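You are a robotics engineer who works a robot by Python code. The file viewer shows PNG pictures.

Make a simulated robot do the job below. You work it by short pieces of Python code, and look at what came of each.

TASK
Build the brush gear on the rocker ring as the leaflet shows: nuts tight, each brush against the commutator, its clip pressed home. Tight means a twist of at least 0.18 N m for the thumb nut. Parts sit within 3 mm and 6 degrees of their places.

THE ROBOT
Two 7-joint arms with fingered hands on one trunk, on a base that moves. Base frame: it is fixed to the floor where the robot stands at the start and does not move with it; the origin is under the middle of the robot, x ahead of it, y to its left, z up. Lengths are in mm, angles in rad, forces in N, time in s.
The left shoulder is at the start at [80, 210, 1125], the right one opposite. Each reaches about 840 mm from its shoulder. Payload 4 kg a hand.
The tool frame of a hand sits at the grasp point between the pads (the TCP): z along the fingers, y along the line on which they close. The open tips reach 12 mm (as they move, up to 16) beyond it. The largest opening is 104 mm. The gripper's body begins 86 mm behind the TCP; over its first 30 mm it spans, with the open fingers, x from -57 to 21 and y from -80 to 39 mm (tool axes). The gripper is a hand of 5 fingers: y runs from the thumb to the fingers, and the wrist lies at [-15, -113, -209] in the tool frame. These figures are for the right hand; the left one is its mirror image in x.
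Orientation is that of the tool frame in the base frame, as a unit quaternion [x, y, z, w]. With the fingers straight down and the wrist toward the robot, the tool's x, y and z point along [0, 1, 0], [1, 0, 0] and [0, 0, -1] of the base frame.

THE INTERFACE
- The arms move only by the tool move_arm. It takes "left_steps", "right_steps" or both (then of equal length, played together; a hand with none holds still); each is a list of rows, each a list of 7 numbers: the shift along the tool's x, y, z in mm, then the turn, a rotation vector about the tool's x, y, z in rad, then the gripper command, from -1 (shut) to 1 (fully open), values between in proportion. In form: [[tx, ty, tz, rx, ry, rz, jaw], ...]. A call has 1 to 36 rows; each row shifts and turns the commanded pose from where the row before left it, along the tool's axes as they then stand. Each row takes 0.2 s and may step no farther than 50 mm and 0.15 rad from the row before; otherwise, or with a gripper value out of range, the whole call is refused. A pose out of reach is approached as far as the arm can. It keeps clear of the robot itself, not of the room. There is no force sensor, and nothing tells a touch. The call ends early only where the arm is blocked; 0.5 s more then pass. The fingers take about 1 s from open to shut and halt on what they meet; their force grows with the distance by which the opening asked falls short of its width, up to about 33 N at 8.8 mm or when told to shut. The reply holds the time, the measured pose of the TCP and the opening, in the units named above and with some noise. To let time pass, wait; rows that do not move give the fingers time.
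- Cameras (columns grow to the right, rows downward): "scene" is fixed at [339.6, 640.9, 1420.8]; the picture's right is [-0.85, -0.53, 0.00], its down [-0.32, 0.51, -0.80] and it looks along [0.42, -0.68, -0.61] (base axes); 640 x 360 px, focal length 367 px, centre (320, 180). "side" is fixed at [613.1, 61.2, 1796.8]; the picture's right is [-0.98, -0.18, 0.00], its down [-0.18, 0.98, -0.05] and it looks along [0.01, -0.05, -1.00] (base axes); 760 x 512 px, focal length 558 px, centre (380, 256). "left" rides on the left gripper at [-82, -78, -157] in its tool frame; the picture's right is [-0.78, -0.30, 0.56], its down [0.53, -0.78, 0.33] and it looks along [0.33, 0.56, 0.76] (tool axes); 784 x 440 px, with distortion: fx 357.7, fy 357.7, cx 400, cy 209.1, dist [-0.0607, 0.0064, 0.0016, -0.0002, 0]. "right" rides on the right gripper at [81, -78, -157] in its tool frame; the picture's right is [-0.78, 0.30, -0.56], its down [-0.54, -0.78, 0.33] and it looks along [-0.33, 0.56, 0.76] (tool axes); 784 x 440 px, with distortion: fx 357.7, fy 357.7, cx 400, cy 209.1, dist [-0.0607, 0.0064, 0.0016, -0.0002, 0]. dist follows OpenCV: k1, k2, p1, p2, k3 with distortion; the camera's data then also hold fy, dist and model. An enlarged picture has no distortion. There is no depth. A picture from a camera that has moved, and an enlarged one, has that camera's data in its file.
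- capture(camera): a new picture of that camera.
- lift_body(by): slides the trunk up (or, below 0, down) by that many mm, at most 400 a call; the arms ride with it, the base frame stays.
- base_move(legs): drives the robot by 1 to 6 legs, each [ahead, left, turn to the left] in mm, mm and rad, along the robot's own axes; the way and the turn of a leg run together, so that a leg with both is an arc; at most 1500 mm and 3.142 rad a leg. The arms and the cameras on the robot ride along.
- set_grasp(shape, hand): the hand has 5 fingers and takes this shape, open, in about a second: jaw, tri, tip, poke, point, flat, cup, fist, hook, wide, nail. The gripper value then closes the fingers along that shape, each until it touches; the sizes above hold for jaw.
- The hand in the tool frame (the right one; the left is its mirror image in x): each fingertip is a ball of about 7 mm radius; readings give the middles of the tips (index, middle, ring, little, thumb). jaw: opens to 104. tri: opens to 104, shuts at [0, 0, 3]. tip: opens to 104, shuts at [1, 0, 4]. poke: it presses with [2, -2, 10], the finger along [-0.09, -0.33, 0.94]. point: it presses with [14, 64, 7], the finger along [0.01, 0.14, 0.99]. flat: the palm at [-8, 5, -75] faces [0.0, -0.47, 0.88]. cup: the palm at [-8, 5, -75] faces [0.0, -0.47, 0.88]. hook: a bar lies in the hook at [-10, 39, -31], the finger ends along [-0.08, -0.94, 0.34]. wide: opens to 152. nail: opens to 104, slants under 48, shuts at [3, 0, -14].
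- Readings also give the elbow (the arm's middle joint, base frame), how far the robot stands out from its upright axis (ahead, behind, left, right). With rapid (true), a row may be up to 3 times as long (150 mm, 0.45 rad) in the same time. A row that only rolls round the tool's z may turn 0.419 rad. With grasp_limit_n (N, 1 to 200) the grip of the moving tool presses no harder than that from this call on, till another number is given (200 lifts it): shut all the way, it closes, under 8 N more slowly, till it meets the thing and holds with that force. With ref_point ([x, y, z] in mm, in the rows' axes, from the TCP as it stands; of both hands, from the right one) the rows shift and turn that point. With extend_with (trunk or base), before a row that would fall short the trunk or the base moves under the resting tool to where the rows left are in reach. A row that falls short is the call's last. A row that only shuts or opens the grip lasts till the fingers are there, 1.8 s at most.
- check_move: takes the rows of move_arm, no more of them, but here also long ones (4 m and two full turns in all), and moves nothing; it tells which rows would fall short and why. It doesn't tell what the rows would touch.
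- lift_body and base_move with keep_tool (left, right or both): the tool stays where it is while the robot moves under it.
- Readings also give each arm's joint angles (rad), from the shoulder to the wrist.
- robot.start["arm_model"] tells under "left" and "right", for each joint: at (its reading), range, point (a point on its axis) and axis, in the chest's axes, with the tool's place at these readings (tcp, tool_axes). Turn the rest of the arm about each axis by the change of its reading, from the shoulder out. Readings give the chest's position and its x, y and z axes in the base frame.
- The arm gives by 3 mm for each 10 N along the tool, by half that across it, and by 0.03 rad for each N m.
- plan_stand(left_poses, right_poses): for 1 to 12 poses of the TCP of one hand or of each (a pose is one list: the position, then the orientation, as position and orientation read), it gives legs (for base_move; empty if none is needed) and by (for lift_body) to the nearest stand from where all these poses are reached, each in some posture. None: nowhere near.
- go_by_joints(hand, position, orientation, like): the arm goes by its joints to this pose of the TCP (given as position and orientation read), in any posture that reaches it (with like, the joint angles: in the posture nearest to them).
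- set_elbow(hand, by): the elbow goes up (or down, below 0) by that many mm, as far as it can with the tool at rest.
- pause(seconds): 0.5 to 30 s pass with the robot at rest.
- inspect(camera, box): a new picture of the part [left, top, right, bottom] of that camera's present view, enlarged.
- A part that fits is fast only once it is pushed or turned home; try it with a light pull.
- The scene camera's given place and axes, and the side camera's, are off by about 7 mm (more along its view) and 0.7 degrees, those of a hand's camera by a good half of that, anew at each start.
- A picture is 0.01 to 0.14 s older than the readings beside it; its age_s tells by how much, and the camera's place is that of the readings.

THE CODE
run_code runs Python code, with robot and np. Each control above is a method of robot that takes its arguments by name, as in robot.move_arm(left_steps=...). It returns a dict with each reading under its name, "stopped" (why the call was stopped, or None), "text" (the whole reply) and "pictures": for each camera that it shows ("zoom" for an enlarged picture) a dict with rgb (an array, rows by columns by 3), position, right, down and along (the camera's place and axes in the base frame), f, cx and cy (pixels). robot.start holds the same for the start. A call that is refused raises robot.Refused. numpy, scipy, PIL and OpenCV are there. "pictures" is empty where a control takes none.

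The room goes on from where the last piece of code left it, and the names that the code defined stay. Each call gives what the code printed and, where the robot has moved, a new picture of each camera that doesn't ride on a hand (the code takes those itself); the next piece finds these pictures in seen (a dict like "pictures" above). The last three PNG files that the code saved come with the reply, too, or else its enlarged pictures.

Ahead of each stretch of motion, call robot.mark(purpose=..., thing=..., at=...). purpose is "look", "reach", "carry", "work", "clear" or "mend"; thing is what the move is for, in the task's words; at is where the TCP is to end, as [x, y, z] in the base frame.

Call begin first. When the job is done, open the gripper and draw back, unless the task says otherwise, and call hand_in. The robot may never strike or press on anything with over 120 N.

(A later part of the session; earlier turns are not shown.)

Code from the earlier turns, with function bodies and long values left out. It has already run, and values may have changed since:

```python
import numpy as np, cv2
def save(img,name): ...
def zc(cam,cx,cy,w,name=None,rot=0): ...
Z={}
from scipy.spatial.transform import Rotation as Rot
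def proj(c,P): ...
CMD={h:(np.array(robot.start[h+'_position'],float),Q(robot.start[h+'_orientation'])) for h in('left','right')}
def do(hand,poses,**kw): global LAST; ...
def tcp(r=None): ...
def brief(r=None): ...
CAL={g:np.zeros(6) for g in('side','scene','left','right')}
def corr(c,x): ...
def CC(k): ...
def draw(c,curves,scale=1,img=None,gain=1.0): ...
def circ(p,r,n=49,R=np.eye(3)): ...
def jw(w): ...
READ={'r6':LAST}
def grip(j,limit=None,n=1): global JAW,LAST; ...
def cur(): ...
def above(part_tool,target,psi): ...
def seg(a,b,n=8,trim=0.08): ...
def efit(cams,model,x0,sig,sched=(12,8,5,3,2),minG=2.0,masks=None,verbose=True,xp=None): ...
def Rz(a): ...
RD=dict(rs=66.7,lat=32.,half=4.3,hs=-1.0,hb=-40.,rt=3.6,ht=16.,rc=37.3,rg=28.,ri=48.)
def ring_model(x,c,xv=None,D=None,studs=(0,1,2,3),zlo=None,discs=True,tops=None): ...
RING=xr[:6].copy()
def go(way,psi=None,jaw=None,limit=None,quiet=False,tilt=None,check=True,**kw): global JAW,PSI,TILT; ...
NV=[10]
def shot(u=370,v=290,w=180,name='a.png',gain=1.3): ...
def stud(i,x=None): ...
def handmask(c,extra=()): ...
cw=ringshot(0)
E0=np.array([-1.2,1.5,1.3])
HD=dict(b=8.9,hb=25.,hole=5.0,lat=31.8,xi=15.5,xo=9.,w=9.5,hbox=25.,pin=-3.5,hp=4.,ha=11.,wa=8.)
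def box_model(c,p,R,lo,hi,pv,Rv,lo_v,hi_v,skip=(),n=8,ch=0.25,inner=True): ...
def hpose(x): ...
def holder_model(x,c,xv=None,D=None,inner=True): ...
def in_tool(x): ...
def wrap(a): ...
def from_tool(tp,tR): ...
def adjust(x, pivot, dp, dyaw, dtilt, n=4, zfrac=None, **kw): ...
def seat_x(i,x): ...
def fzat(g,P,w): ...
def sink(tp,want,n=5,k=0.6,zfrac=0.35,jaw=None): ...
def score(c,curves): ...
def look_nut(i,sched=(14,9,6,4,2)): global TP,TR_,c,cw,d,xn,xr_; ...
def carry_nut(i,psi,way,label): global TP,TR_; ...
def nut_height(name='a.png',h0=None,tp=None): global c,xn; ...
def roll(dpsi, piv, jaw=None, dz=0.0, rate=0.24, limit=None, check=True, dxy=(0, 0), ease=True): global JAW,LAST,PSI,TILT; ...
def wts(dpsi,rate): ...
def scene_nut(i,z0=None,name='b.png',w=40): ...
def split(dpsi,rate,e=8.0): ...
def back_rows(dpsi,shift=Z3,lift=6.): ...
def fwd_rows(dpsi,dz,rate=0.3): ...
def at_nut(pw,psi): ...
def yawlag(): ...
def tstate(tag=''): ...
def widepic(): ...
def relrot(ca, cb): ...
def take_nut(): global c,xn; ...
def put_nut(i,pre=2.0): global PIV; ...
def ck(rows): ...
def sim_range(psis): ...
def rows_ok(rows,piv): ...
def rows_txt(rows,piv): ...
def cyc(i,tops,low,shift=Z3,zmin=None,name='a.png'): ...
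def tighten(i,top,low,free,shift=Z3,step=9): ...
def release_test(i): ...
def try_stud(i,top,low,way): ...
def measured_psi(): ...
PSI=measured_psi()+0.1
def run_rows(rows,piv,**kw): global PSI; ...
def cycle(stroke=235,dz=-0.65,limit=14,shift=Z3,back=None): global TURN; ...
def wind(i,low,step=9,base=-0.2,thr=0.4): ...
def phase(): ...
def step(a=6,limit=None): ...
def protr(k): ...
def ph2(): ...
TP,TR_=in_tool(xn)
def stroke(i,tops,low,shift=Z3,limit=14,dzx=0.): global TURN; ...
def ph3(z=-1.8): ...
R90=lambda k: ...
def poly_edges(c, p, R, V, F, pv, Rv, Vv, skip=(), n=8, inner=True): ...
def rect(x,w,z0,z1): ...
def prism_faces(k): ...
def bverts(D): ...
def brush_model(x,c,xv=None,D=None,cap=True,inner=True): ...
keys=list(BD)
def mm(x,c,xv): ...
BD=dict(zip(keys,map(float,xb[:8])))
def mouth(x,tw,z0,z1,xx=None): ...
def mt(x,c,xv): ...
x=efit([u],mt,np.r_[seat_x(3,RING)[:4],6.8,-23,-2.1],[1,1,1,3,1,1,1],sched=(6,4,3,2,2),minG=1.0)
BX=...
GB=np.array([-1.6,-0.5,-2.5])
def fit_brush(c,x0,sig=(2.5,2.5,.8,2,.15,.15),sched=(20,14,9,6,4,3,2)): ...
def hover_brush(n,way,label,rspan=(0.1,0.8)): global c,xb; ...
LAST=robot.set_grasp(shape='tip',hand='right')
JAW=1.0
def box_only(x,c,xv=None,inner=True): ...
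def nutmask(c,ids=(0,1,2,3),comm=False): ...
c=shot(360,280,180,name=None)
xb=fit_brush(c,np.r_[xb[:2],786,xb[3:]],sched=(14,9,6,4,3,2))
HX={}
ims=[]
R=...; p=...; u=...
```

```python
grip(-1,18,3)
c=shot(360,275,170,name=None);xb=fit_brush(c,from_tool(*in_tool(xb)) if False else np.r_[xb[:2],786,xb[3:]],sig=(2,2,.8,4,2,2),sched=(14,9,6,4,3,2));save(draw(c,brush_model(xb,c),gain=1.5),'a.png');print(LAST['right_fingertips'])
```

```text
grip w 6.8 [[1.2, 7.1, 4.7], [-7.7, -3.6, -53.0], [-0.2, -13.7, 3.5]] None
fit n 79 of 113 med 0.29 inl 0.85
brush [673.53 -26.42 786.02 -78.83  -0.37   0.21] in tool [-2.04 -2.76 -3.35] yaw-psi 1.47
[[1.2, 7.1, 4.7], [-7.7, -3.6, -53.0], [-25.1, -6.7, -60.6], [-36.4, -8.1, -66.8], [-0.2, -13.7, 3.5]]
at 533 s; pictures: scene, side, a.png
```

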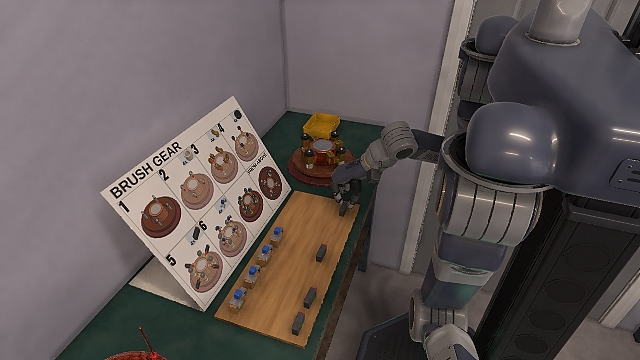

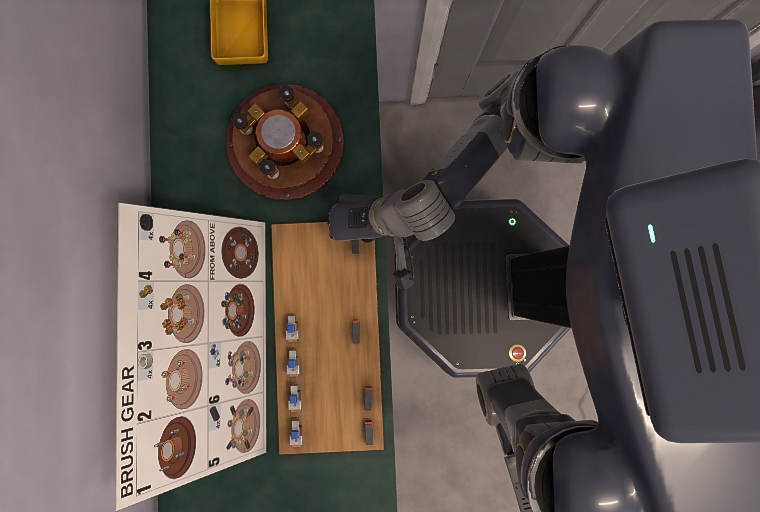

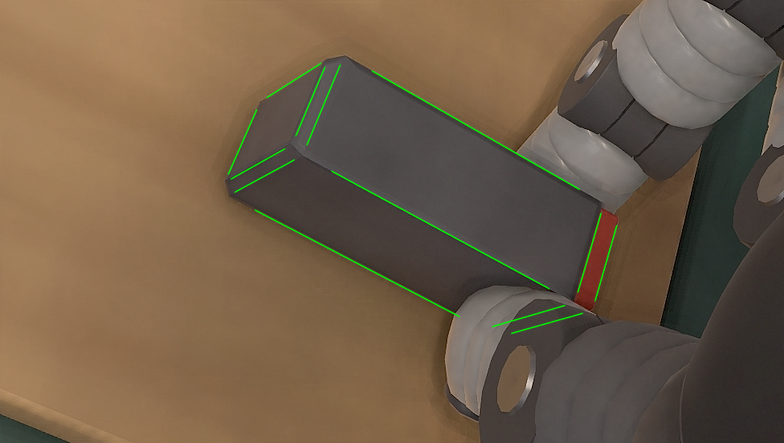

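```python
ZB=-(HD['hb']-BD['h'])/2
def hpt(hx,q):
    p,R=hpose(hx);return p+R@np.array(q,float)
def carry_brush(i,psi_near,way,label,gap=6.,rspan=(0.15,0.8)):
    global TP,TR_
    TP,TR_=in_tool(xb);dl=wrap(xb[3]+90-PSI);psi=psi_near+wrap(HX[i][3]+90-dl-psi_near)
    f=lambda g,dz=0:above(TP,hpt(HX[i],[HD['xo']+g+BD['L'],-HD['lat'],ZB+dz]),psi)-E0
    robot.mark(purpose='carry',thing=label+' into its box',at=f(-19).round(1).tolist())
    go(way+[f(gap+14,4),f(gap)],psi,rspan=rspan,step=38)
    look_brush(i)
def env_i(x,c,xv,i):
    # x: shift of the ring (3), turn of holder i, tilts
    ring=lambda y:RING+np.r_[y[:3],0,0,0];out=ring_model(ring(x),c,ring(xv),studs=(),tops=())
    for j in range(4):
        hx=lambda y:HX[j]+np.r_[y[:3],y[3]*(j==i),0,0]
        out+=box_only(hx(x),c,hx(xv))
        out+=[circ(np.r_[stud(j)[:2],846.2]+x[:3],RD['rf'],13)]
    return out
def brushmask(c,x):
    H,W=c['rgb'].shape[:2];m=np.zeros((H,W),np.uint8);p,R=hpose(x);V=np.array(rect(-BD['L']-.5,BD['w']+.5,-BD['h']-.5,.5)+rect(BD['cap']+.5,BD['w']+.5,-BD['h']-.5,.5))
    cv2.fillConvexPoly(m,cv2.convexHull(proj(c,p+V@R.T).astype(np.int32)),1);return m>0
def boxmask(c,hx):
    H,W=c['rgb'].shape[:2];m=np.zeros((H,W),np.uint8);p,R=hpose(hx);V=np.array(rect(-HD['xi']-.3,HD['w']+.3,-HD['hb'],.3)+rect(HD['xo']+.3,HD['w']+.3,-HD['hb'],.3))+[0,-HD['lat'],0]
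    cv2.fillConvexPoly(m,cv2.convexHull(proj(c,p+V@R.T).astype(np.int32)),1);return m>0
def rel_box(x,hx):
    p,R=hpose(x);ph,Rh=hpose(hx);fr=Rh.T@(p+R@[-BD['L'],0,-BD['h']/2]-ph)-[HD['xo'],-HD['lat'],-HD['hb']/2];bk=Rh.T@(p+R@[0,0,-BD['h']/2]-ph)-[HD['xo'],-HD['lat'],-HD['hb']/2]
    return fr,bk,np.degrees(Rot.from_matrix(Rh.T@R).as_rotvec())
def look_brush(i,sched=(14,9,6,4,3,2)):
    global c,cw,xb,xe,hx,TP,TR_
    c=shot(325,255,200,name=None);k='r%d_w'%NV[0];Z[k]=zc('right',290,220,400);cw=CC(k)
    x0=from_tool(TP,TR_)
    xe=efit([cw],lambda x,c,xv:env_i(x,c,xv,i),np.zeros(4),[1.8,1.8,1.2,.7],sched=(10,8,6,4,3,2),masks=[handmask(cw)|nutmask(cw)|brushmask(cw,x0)],verbose=False)
    xe=efit([cw,c],lambda x,c,xv:env_i(x,c,xv,i),xe,[1.8,1.8,1.2,.7],sched=(4,3,2),masks=[handmask(k)|nutmask(k)|brushmask(k,x0) for k in (cw,c)],xp=np.zeros(4))
    hx=HX[i]+np.r_[xe,0,0]
    xb=efit([c],brush_model,x0,(1.5,1.5,.6,3,3,3),sched=sched,masks=[handmask(c)|boxmask(c,hx)],minG=1.0);TP,TR_=in_tool(xb)
    fr,bk,ang=rel_box(xb,hx);print('env',xe.round(2),'in tool',TP.round(2),'nose',fr.round(2),'rear',bk.round(2),'roll pitch yaw',ang.round(1))
    save(np.vstack([draw(k,env_i(xe,k,xe,i)+brush_model(xb,k),gain=1.4) for k in(c,cw)]),'a.png')
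    xr=xb-np.r_[xe[:3],0,0,0];m=hpt(HX[i],[18,-31.7,-10]);v=fzat('scene',m,36);u=fzat('side',m,50)
    save(np.vstack([draw(v,brush_model(xr,v)+box_only(HX[i],v),gain=1.6),draw(u,brush_model(xr,u)+box_only(HX[i],u),gain=1.6)[56:456,60:700]]),'b.png')
carry_brush(3,-125,[cur()+[0,0,55]],'first brush',rspan=(0.1,0.85))
```

```text
t 538.9 P [ 747.9 -116.   825.4] err [2.2 3.1 2.5] rot err deg [ 0.18 -0.18 -0.48] w 6.3 tips [2.4, 7.3, 4.3] [-0.3, -13.9, 2.1] elbow [522.5, 94.4, 1033.0] q [-1.    1.25  1.57  1.53 -1.87 -1.74  1.83]
fit n 277 of 796 med 0.49 inl 0.78
fit n 53 of 113 med 0.6 inl 0.64
env [-0.2   2.2   0.08 -2.18] in tool [-1.44 -2.93 -3.34] nose [ 2.98 -2.25 -2.33] rear [40.04  0.35 -0.34] roll pitch yaw [-1.8 -3.1  4. ]
at 539 s; pictures: scene, side, a.png, b.png
```

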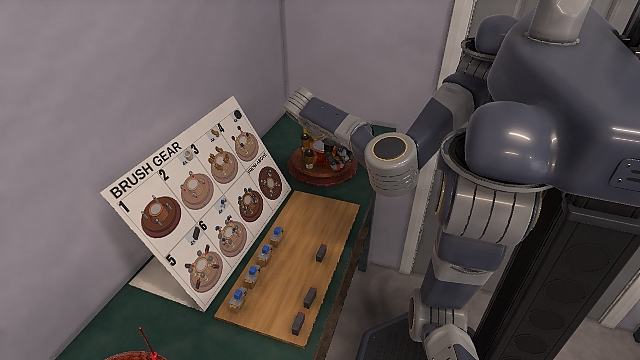

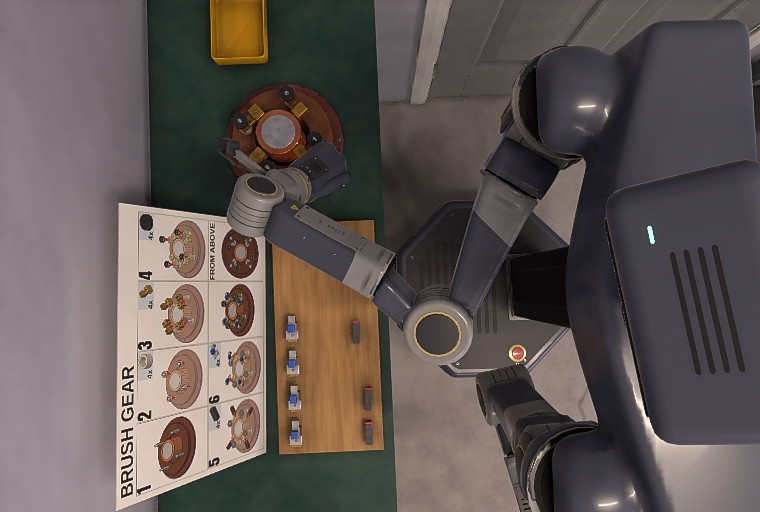

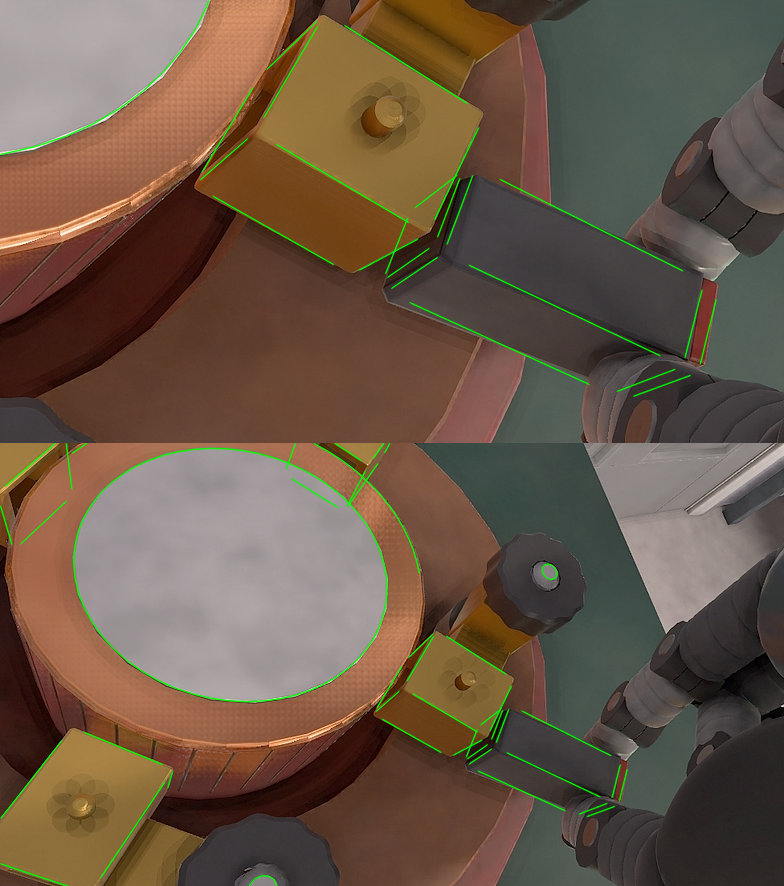

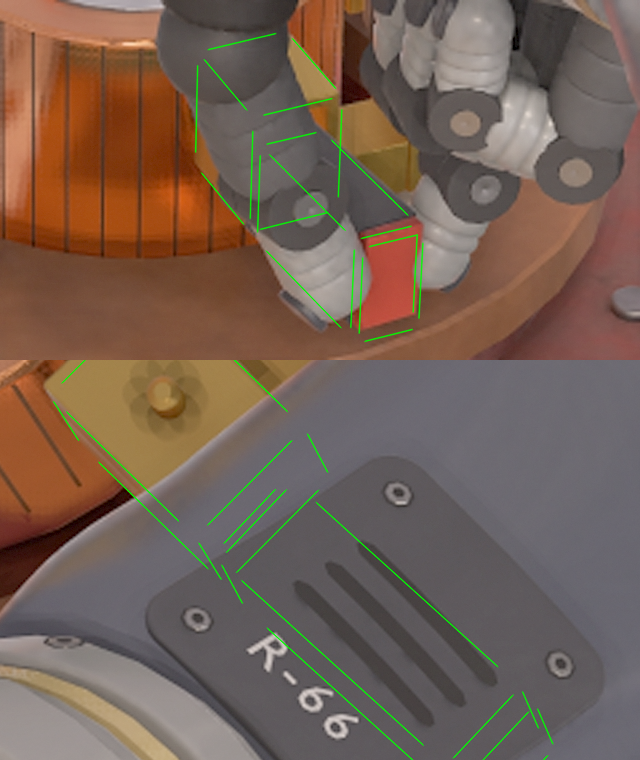

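```python
def with_rel(x0,roll,pitch,yaw):
    p,R=hpose(x0);piv=p+R@[-2.3,0,-7];R2=R@Rot.from_rotvec(np.radians([roll,pitch,yaw])).as_matrix();p2=piv-R2@[-2.3,0,-7]
    yw=np.degrees(np.arctan2(R2[1,0],R2[0,0]));return np.r_[p2,yw,np.degrees(Rot.from_matrix(R2@Rz(yw).T).as_rotvec())[:2]]
def refit_brush(c,x0,mask,sig=(1.2,1.2,.6,4,5,5)):
    best=max(((score(c,brush_model(with_rel(x0,0,pt,yw),c)),pt,yw) for pt in np.arange(-10,4.1,1.) for yw in np.arange(-5,7.1,1.)))
    x1=with_rel(x0,0,*best[1:]);x=efit([c],brush_model,x1,sig,sched=(7,5,4,3,2),masks=[mask],minG=1.0);return x
x0=xb.copy();xb=refit_brush(c,x0,handmask(c));TP,TR_=in_tool(xb)
fr,bk,ang=rel_box(xb,hx);print('in tool',TP.round(2),'nose',fr.round(2),'rear',bk.round(2),'roll pitch yaw',ang.round(1))
save(draw(c,env_i(xe,c,xe,3)+brush_model(xb,c),gain=1.7,scale=1.6),'a.png')
xr=xb-np.r_[xe[:3],0,0,0];v=fzat('scene',hpt(HX[3],[35,-31.7,-10]),25);save(draw(v,brush_model(xr,v)+box_only(HX[3],v),gain=1.6,scale=1.6),'b.png')
```

```text
fit n 67 of 113 med 0.34 inl 0.82
in tool [-1.56 -1.89 -3.36] nose [ 2.7  -4.52  0.46] rear [39.42  1.4  -0.35] roll pitch yaw [-1.5  1.1  9.2]
at 539 s; pictures: a.png, b.png
```

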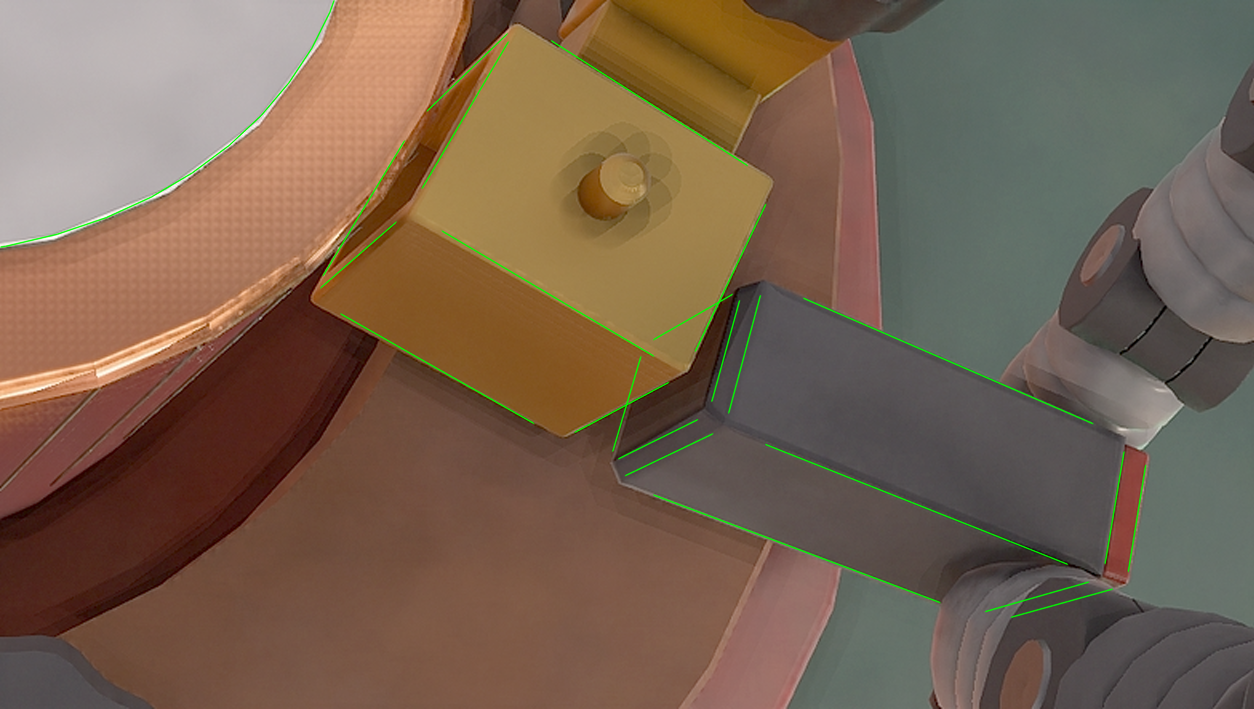

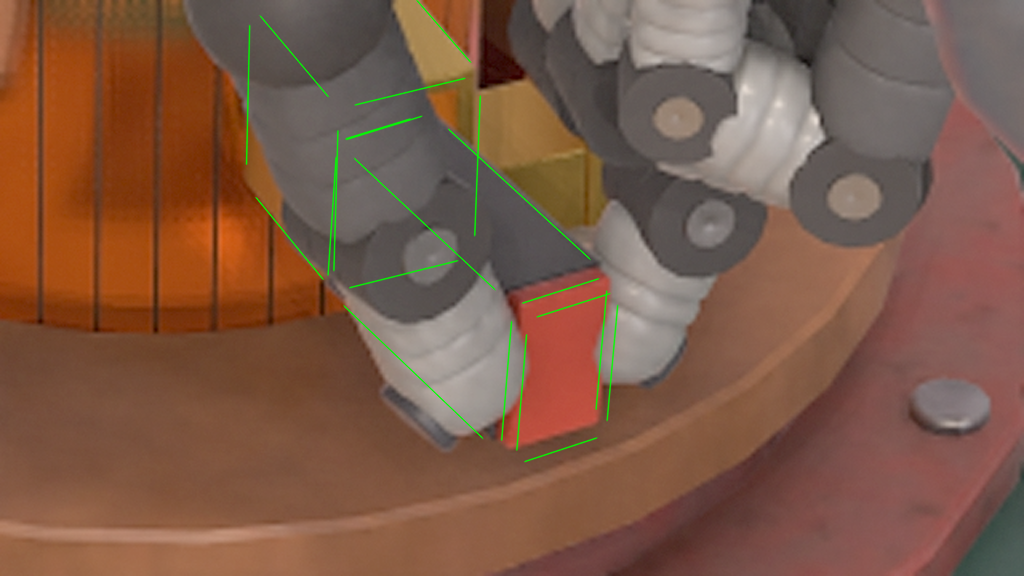

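```python
def fingermask(c,grow=0.):
    H,W=c['rgb'].shape[:2];m=np.zeros((H,W),np.uint8);P,R=tcp();T=np.array(LAST['right_fingertips'])
    g=cv2.GaussianBlur(c['rgb'],(0,0),1.5).astype(float)
    for i,base in((0,[6,45,-85]),(4,[0,-45,-45])):
        if (R@(T[i]-(T[0]+T[4])/2))@(-np.array(c['along']))<-4: continue
        mid=T[i]+([0,16,-20] if i<4 else [0,-11,-16])
        for a,b_ in((T[i],mid),(mid,np.array(base,float))):
            for s in np.linspace(0,1,8):
                q=P+R@(a+(b_-a)*s);u,v=proj(c,q)[0];cv2.circle(m,(int(u),int(v)),int(((7.5 if(a is T[i] and s==0) else 9.5)+grow)*c['f']/((q-c['position'])@c['along'])),1,-1)
    return m>0
def env_j(sh,hxi,c,shv,hxv,i):
    out=ring_model(RING+np.r_[sh,0,0,0],c,RING+np.r_[shv,0,0,0],studs=(),tops=(0,1,2,3))
    for j in range(4):
        out+=box_only((hxi if j==i else HX[j])+np.r_[sh,0,0,0],c,(hxv if j==i else HX[j])+np.r_[shv,0,0,0])
    return out
def boxpose(i,dx,dy,dyaw):
    # turn holder i about its box centre and shift it
    h=HX[i].copy();q=np.array([-3.5,-31.7,0]);cen=hpt(h,q);h[3]+=dyaw;h[:3]=cen-Rz(h[3])@q+Rz(h[3])@[dx,dy,0];return h
def commmask(c,sh=np.zeros(3)):
    H,W=c['rgb'].shape[:2];m=np.zeros((H,W),np.uint8)
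    cv2.fillConvexPoly(m,cv2.convexHull(proj(c,circ(RING[:3]+sh,37.0,40)).astype(np.int32)),1)
    for r in (RD['rg'],): cv2.polylines(m,[proj(c,circ(RING[:3]+sh,r,60)).astype(np.int32)],False,0,9)
    return m>0
def joint_part(i,model,pmask,x0,sh0,use_scene=True,sig=(1.5,1.5,1.,4,3,3),sched=(6,4,3,2),vp=(30,-31.7,-10),occl=True,vw=27):
    global xb,hx,xe,TP,TR_,v
    v=fzat('scene',hpt(HX[i],vp),vw);xr=x0-np.r_[sh0,0,0,0]
    def m(x,k,xv):
        if k.get('fixed'): return model(x[:6],k,xv[:6])
        if k.get('env'): return env_j(x[6:9],boxpose(i,*x[9:12]),k,xv[6:9],boxpose(i,*xv[9:12]),i)
        s=lambda y:y[:6]+np.r_[y[6:9],0,0,0]
        return model(s(x),k,s(xv))
    hx0=HX[i]+np.r_[sh0,0,0,0]
    cams=[c,dict(c,env=True),dict(cw,env=True)]+([v] if use_scene else [])
    masks=[handmask(c)|(boxmask(c,hx0)&occl)]+[handmask(k)|nutmask(k)|pmask(k,x0)|commmask(k,sh0) for k in (c,cw)]+[fingermask(v)|nutmask(v)|(boxmask(v,HX[i])&(i in(1,2))&occl)]
    x=efit(cams,m,np.r_[xr,sh0,0,0,0],list(sig)+[1.8,1.8,1.2,.35,.35,.6],sched=sched,masks=masks,minG=1.0,xp=np.r_[xr,0,0,0,0,0,0])
    xb=x[:6]+np.r_[x[6:9],0,0,0];hx=boxpose(i,*x[9:12])+np.r_[x[6:9],0,0,0];xe=x[6:];TP,TR_=in_tool(xb)
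    im=[draw(c,m(x,c,x)+m(x,dict(c,env=True),x),gain=1.6),np.pad(draw(v,m(x,v,x)+box_only(boxpose(i,*x[9:12]),v),gain=1.6),((0,0),(0,144),(0,0)))]
    save(np.vstack(im),'a.png');return x
def say_brush():
    fr,bk,ang=rel_box(xb,hx);print('env',xe.round(2),'in tool',TP.round(2),'nose',fr.round(2),'rear',bk.round(2),'roll pitch yaw',ang.round(1));return fr,bk,ang
xb1=xb.copy();sh1=xe[:3].copy()
for us in (False,True):
    joint_part(3,brush_model,brushmask,xb1,sh1,use_scene=us,sched=(12,9,6,4,3,2) if us else (6,4,3,2));say_brush()
```

```text
fit n 307 of 909 med 0.44 inl 0.87
env [-0.23  2.33  0.4  -0.42 -0.01 -0.48] in tool [-1.3  -2.03 -3.8 ] nose [ 1.36 -5.1   0.88] rear [38.21 -0.05 -0.23] roll pitch yaw [-1.6  1.6  7.8]
fit n 381 of 1024 med 0.44 inl 0.82
env [-0.22  2.3   0.32 -1.36  0.02 -0.7 ] in tool [-0.66 -2.48 -4.97] nose [ 1.8  -5.52  1.75] rear [38.63 -0.3   1.02] roll pitch yaw [-1.5  1.   8.1]
at 539 s; pictures: a.png
```

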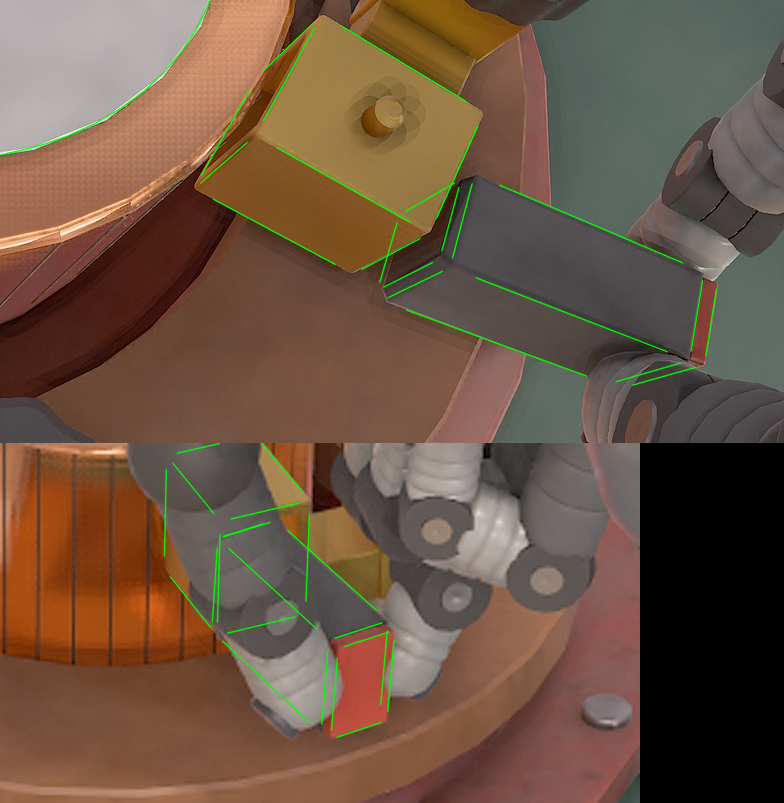

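```python
def line_up(gap=3.5,n=4,dz=0.,tilt=False):
    fr,bk,ang=rel_box(xb,hx);p,R=hpose(xb);nose=p+R@[-BD['L'],0,-BD['h']/2];Rh=hpose(hx)[1]
    dt=-(Rh@[ang[0],ang[1],0])[:2] if tilt else np.zeros(2)
    adjust(xb,nose,Rh@(np.array([gap,0,dz])-fr),-ang[2],dt,n=n)
def look_brush(i,use_scene=True,search=True):
    global c,cw,xb
    c=shot(325,255,200,name=None);k='r%d_w'%NV[0];Z[k]=zc('right',290,220,400);cw=CC(k)
    x0=from_tool(TP,TR_)
    e=efit([cw],lambda x,c,xv:env_i(x,c,xv,i),np.zeros(4),[1.8,1.8,1.2,.3],sched=(10,8,6,4,3,2),masks=[handmask(cw)|nutmask(cw)|brushmask(cw,x0)|commmask(cw)],verbose=False)
    if search: x0=refit_brush(c,x0,handmask(c))
    joint_part(i,brush_model,brushmask,x0,e[:3],use_scene=use_scene,sched=(9,6,4,3,2));return say_brush()
line_up(4.0)
look_brush(3);print(LAST['right_fingertips'])
```

```text
t 539.9 P [ 745.7 -115.   821.6] err [2.6 2.7 0.5] rot err deg [ 0.04  0.11 -0.44] w 5.3 tips [3.1, 7.1, 4.2] [-0.3, -13.9, 2.1] elbow [536.0, 90.2, 1036.7] q [-0.96  1.26  1.58  1.49 -1.86 -1.8   1.94]
fit n 70 of 113 med 0.33 inl 0.87
fit n 361 of 988 med 0.45 inl 0.8
env [-0.73  0.8   0.27 -1.28 -0.02 -0.24] in tool [-0.63 -2.15 -4.92] nose [ 4.8   2.6  -0.59] rear [41.9  -0.16 -1.08] roll pitch yaw [-2.2  0.8 -4.2]
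[[3.1, 7.1, 4.2], [-7.7, -2.6, -57.8], [-25.3, -4.0, -64.3], [-37.3, -4.4, -70.3], [-0.3, -13.9, 2.1]]
at 540 s; pictures: scene, side, a.png
```

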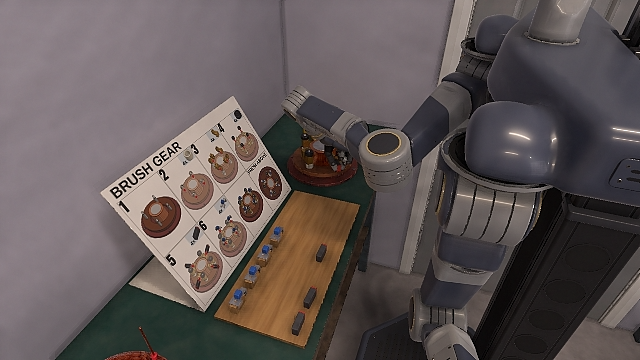

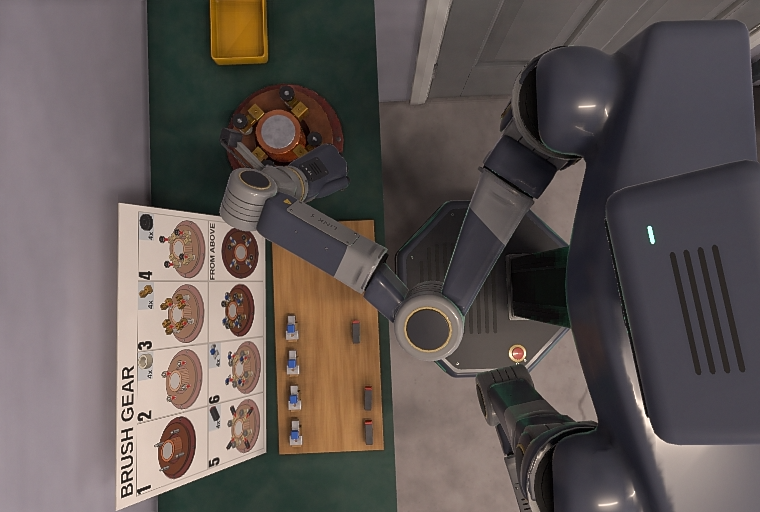

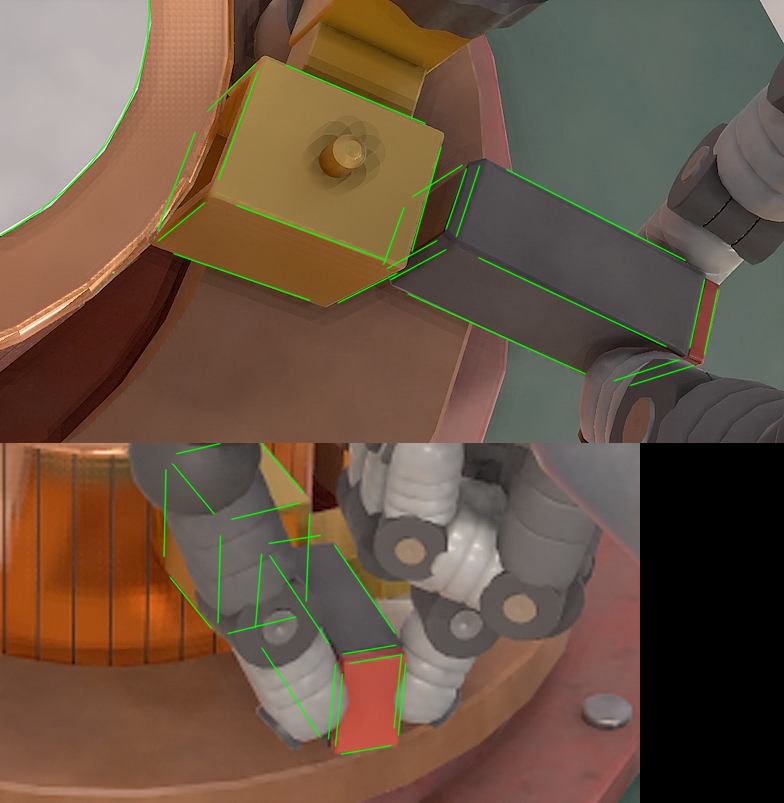

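```python
line_up(3.0,n=3)
look_brush(3);print(LAST['right_fingertips'])
```

```text
t 540.7 P [ 746.3 -116.4  822.2] err [1.7 2.5 0.5] rot err deg [ 0.25  0.03 -0.76] w 5.3 tips [3.1, 7.1, 4.2] [-0.3, -13.9, 2.1] elbow [528.7, 96.4, 1036.4] q [-0.98  1.26  1.59  1.51 -1.87 -1.76  1.89]
fit n 69 of 113 med 0.47 inl 0.8
fit n 355 of 1020 med 0.48 inl 0.8
env [-0.75  2.58 -0.48 -1.19 -0.05 -0.45] in tool [-0.67 -2.27 -4.91] nose [ 2.88 -0.81  0.05] rear [40.07 -0.73 -1.03] roll pitch yaw [-2.3  1.7  0.2]
[[3.1, 7.1, 4.2], [-7.7, -2.6, -57.8], [-25.3, -4.0, -64.3], [-37.3, -4.4, -70.3], [-0.3, -13.9, 2.1]]
at 541 s; pictures: scene, side, a.png
```

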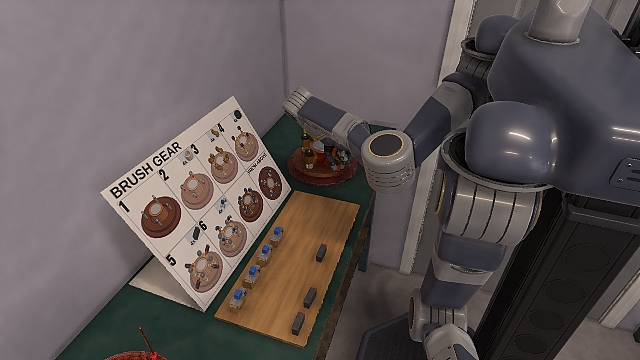

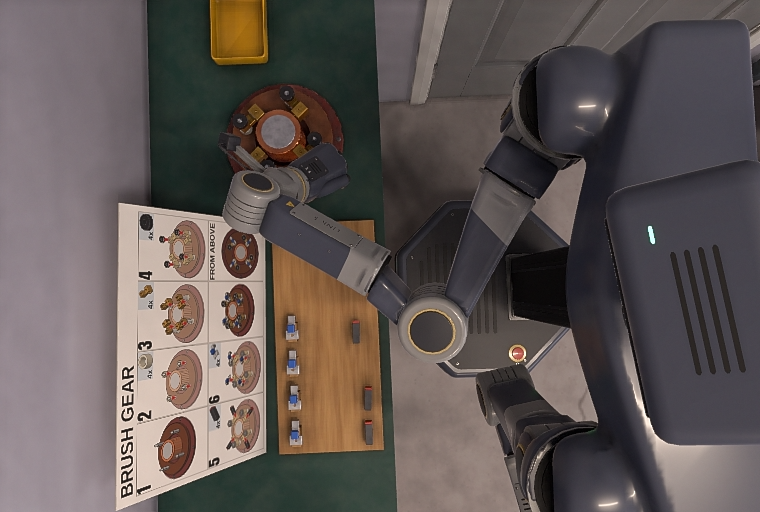

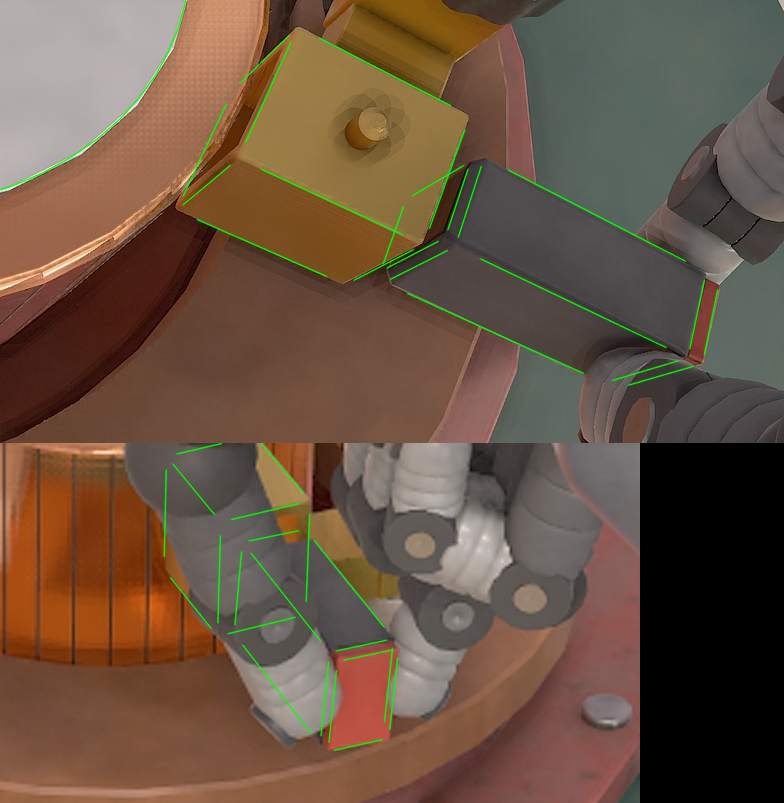

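```python
def slide(dist,corr_=(0,0),steps=None):
    Rh=hpose(hx)[1];p=cur()+Rh@[0,corr_[0],corr_[1]];R=CMD['right'][1]
    ds=steps if steps is not None else np.linspace(0,dist,int(np.ceil(dist/4))+1)[1:]
    do('right',[(p-Rh[:,0]*s,R,JAW) for s in ds]);brief()
fr,bk,ang=rel_box(xb,hx)
slide(9,(-fr[1],0.3),steps=[0.7,2.5,4.5,6.5,9])
look_brush(3,search=False);print(LAST['right_fingertips'])
```

```text
t 542.2 P [ 749.7 -121.6  822.3] err [-1.8  3.1  0.3] rot err deg [ 0.59  0.28 -0.76] w 5.1 tips [0.9, 7.7, 3.5] [-1.4, -12.6, 1.6] elbow [535.9, 91.4, 1038.6] q [-0.95  1.26  1.58  1.5  -1.87 -1.76  1.87]
fit n 310 of 960 med 0.46 inl 0.83
env [-0.83  2.27  0.23 -0.52  0.06 -0.53] in tool [-2.08 -1.76 -4.69] nose [-1.99  1.27  0.61] rear [35.19  1.06 -0.86] roll pitch yaw [-3.2  2.3 -0.2]
[[0.9, 7.7, 3.5], [-7.7, -2.6, -57.8], [-25.3, -4.0, -64.3], [-37.3, -4.4, -70.3], [-1.4, -12.6, 1.6]]
at 542 s; pictures: scene, side, a.png
```

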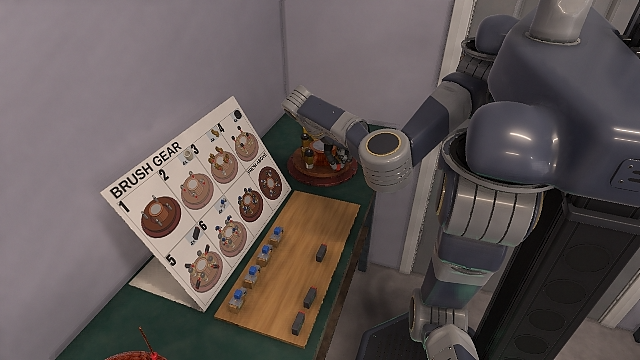

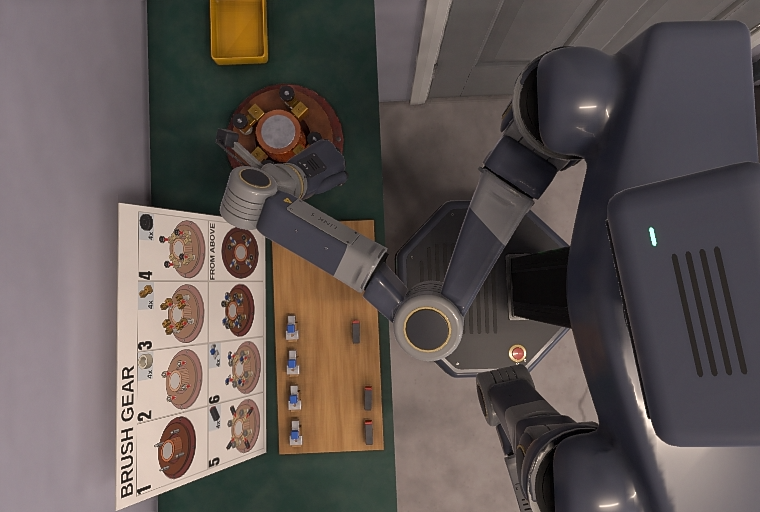

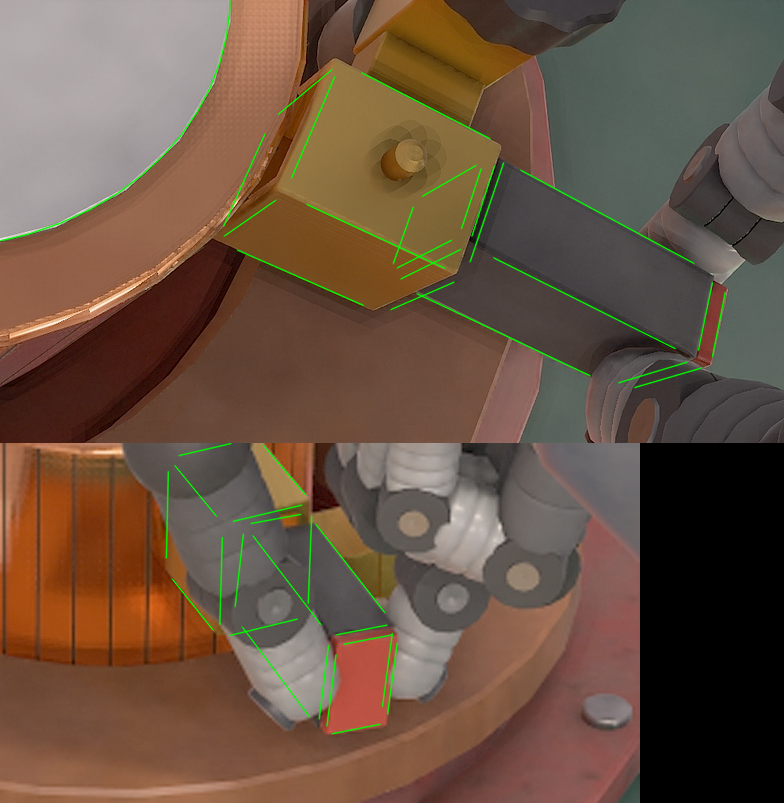

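```python
k=corr(zc('right',345,258,130),CAL['right']);u0,v0=proj(k,hpt(hx,[8,-31.7,-10]))[0];im=draw(k,[],gain=1.9,scale=2.5);u0=int(u0*2.5);v0=int(v0*2.5)
save(im[max(0,v0-400):v0+400,max(0,u0-500):u0+500],'a.png')
k=fzat('scene',hpt(HX[3],[25,-31.7,-10]),20);save(draw(k,[],gain=1.7,scale=2),'b.png')
```

```text
at 542 s; pictures: a.png, b.png
```

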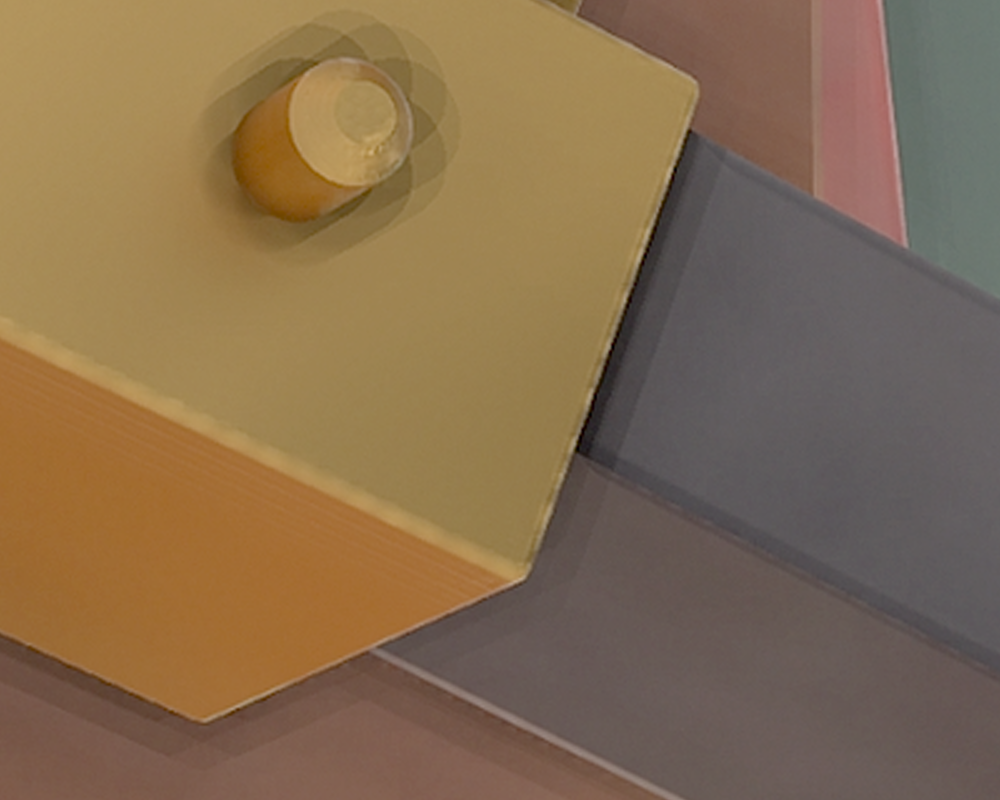

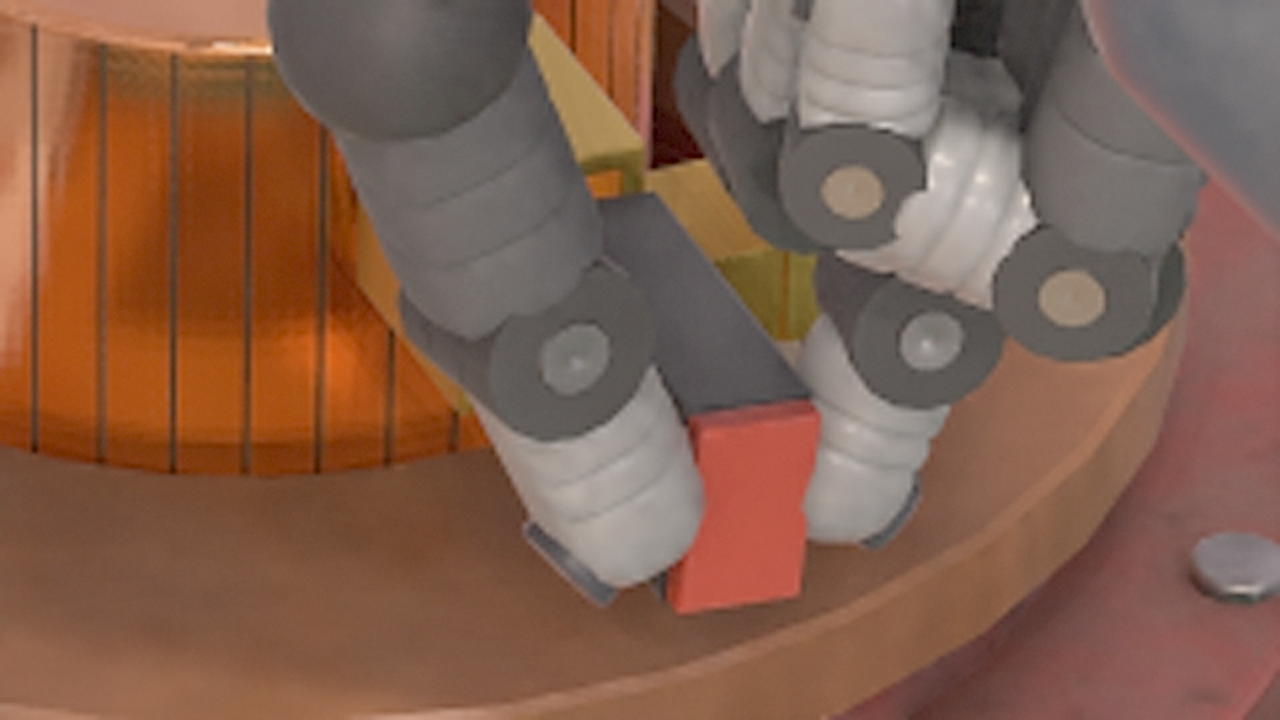

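```python
k=fzat('scene',hpt(HX[3],[25,-31.7,-10]),20)
xs=xb-np.r_[xe[:3],0,0,0];hs=boxpose(3,*xe[3:6])
def reray(x,dn,dr):
    # move nose and rear along the hand camera's rays by dn, dr (mm of height)
    p,R=hpose(x);cp=c['position']-xe[:3];n=p+R@[-BD['L'],0,0];r=p.copy()
    n2=n+(n-cp)/(n-cp)[2]*dn;r2=r+(r-cp)/(r-cp)[2]*dr;ax=(r2-n2)/np.linalg.norm(r2-n2)
    rv=np.cross(R[:,0],ax);R2=Rot.from_rotvec(rv).as_matrix()@R;yw=np.degrees(np.arctan2(R2[1,0],R2[0,0]))
    return np.r_[r2,yw,np.degrees(Rot.from_matrix(R2@Rz(yw).T).as_rotvec())[:2]]
x2=reray(xs,-1.8,0);print(rel_box(x2,hs))
save(np.vstack([draw(k,brush_model(x_,k)+box_only(hs,k)+[(q,(255,0,0)) for q in mouth(hs,7,-23.2,-1.9)],gain=1.7,scale=2)[60:660] for x_ in (xs,x2)]),'b.png')
```

```text
(array([-1.52883904,  2.06049949, -1.20427064]), array([35.65943268,  1.0560541 , -0.86420737]), array([-3.25091115, -0.47975703, -1.5615702 ]))
at 542 s; pictures: b.png
```

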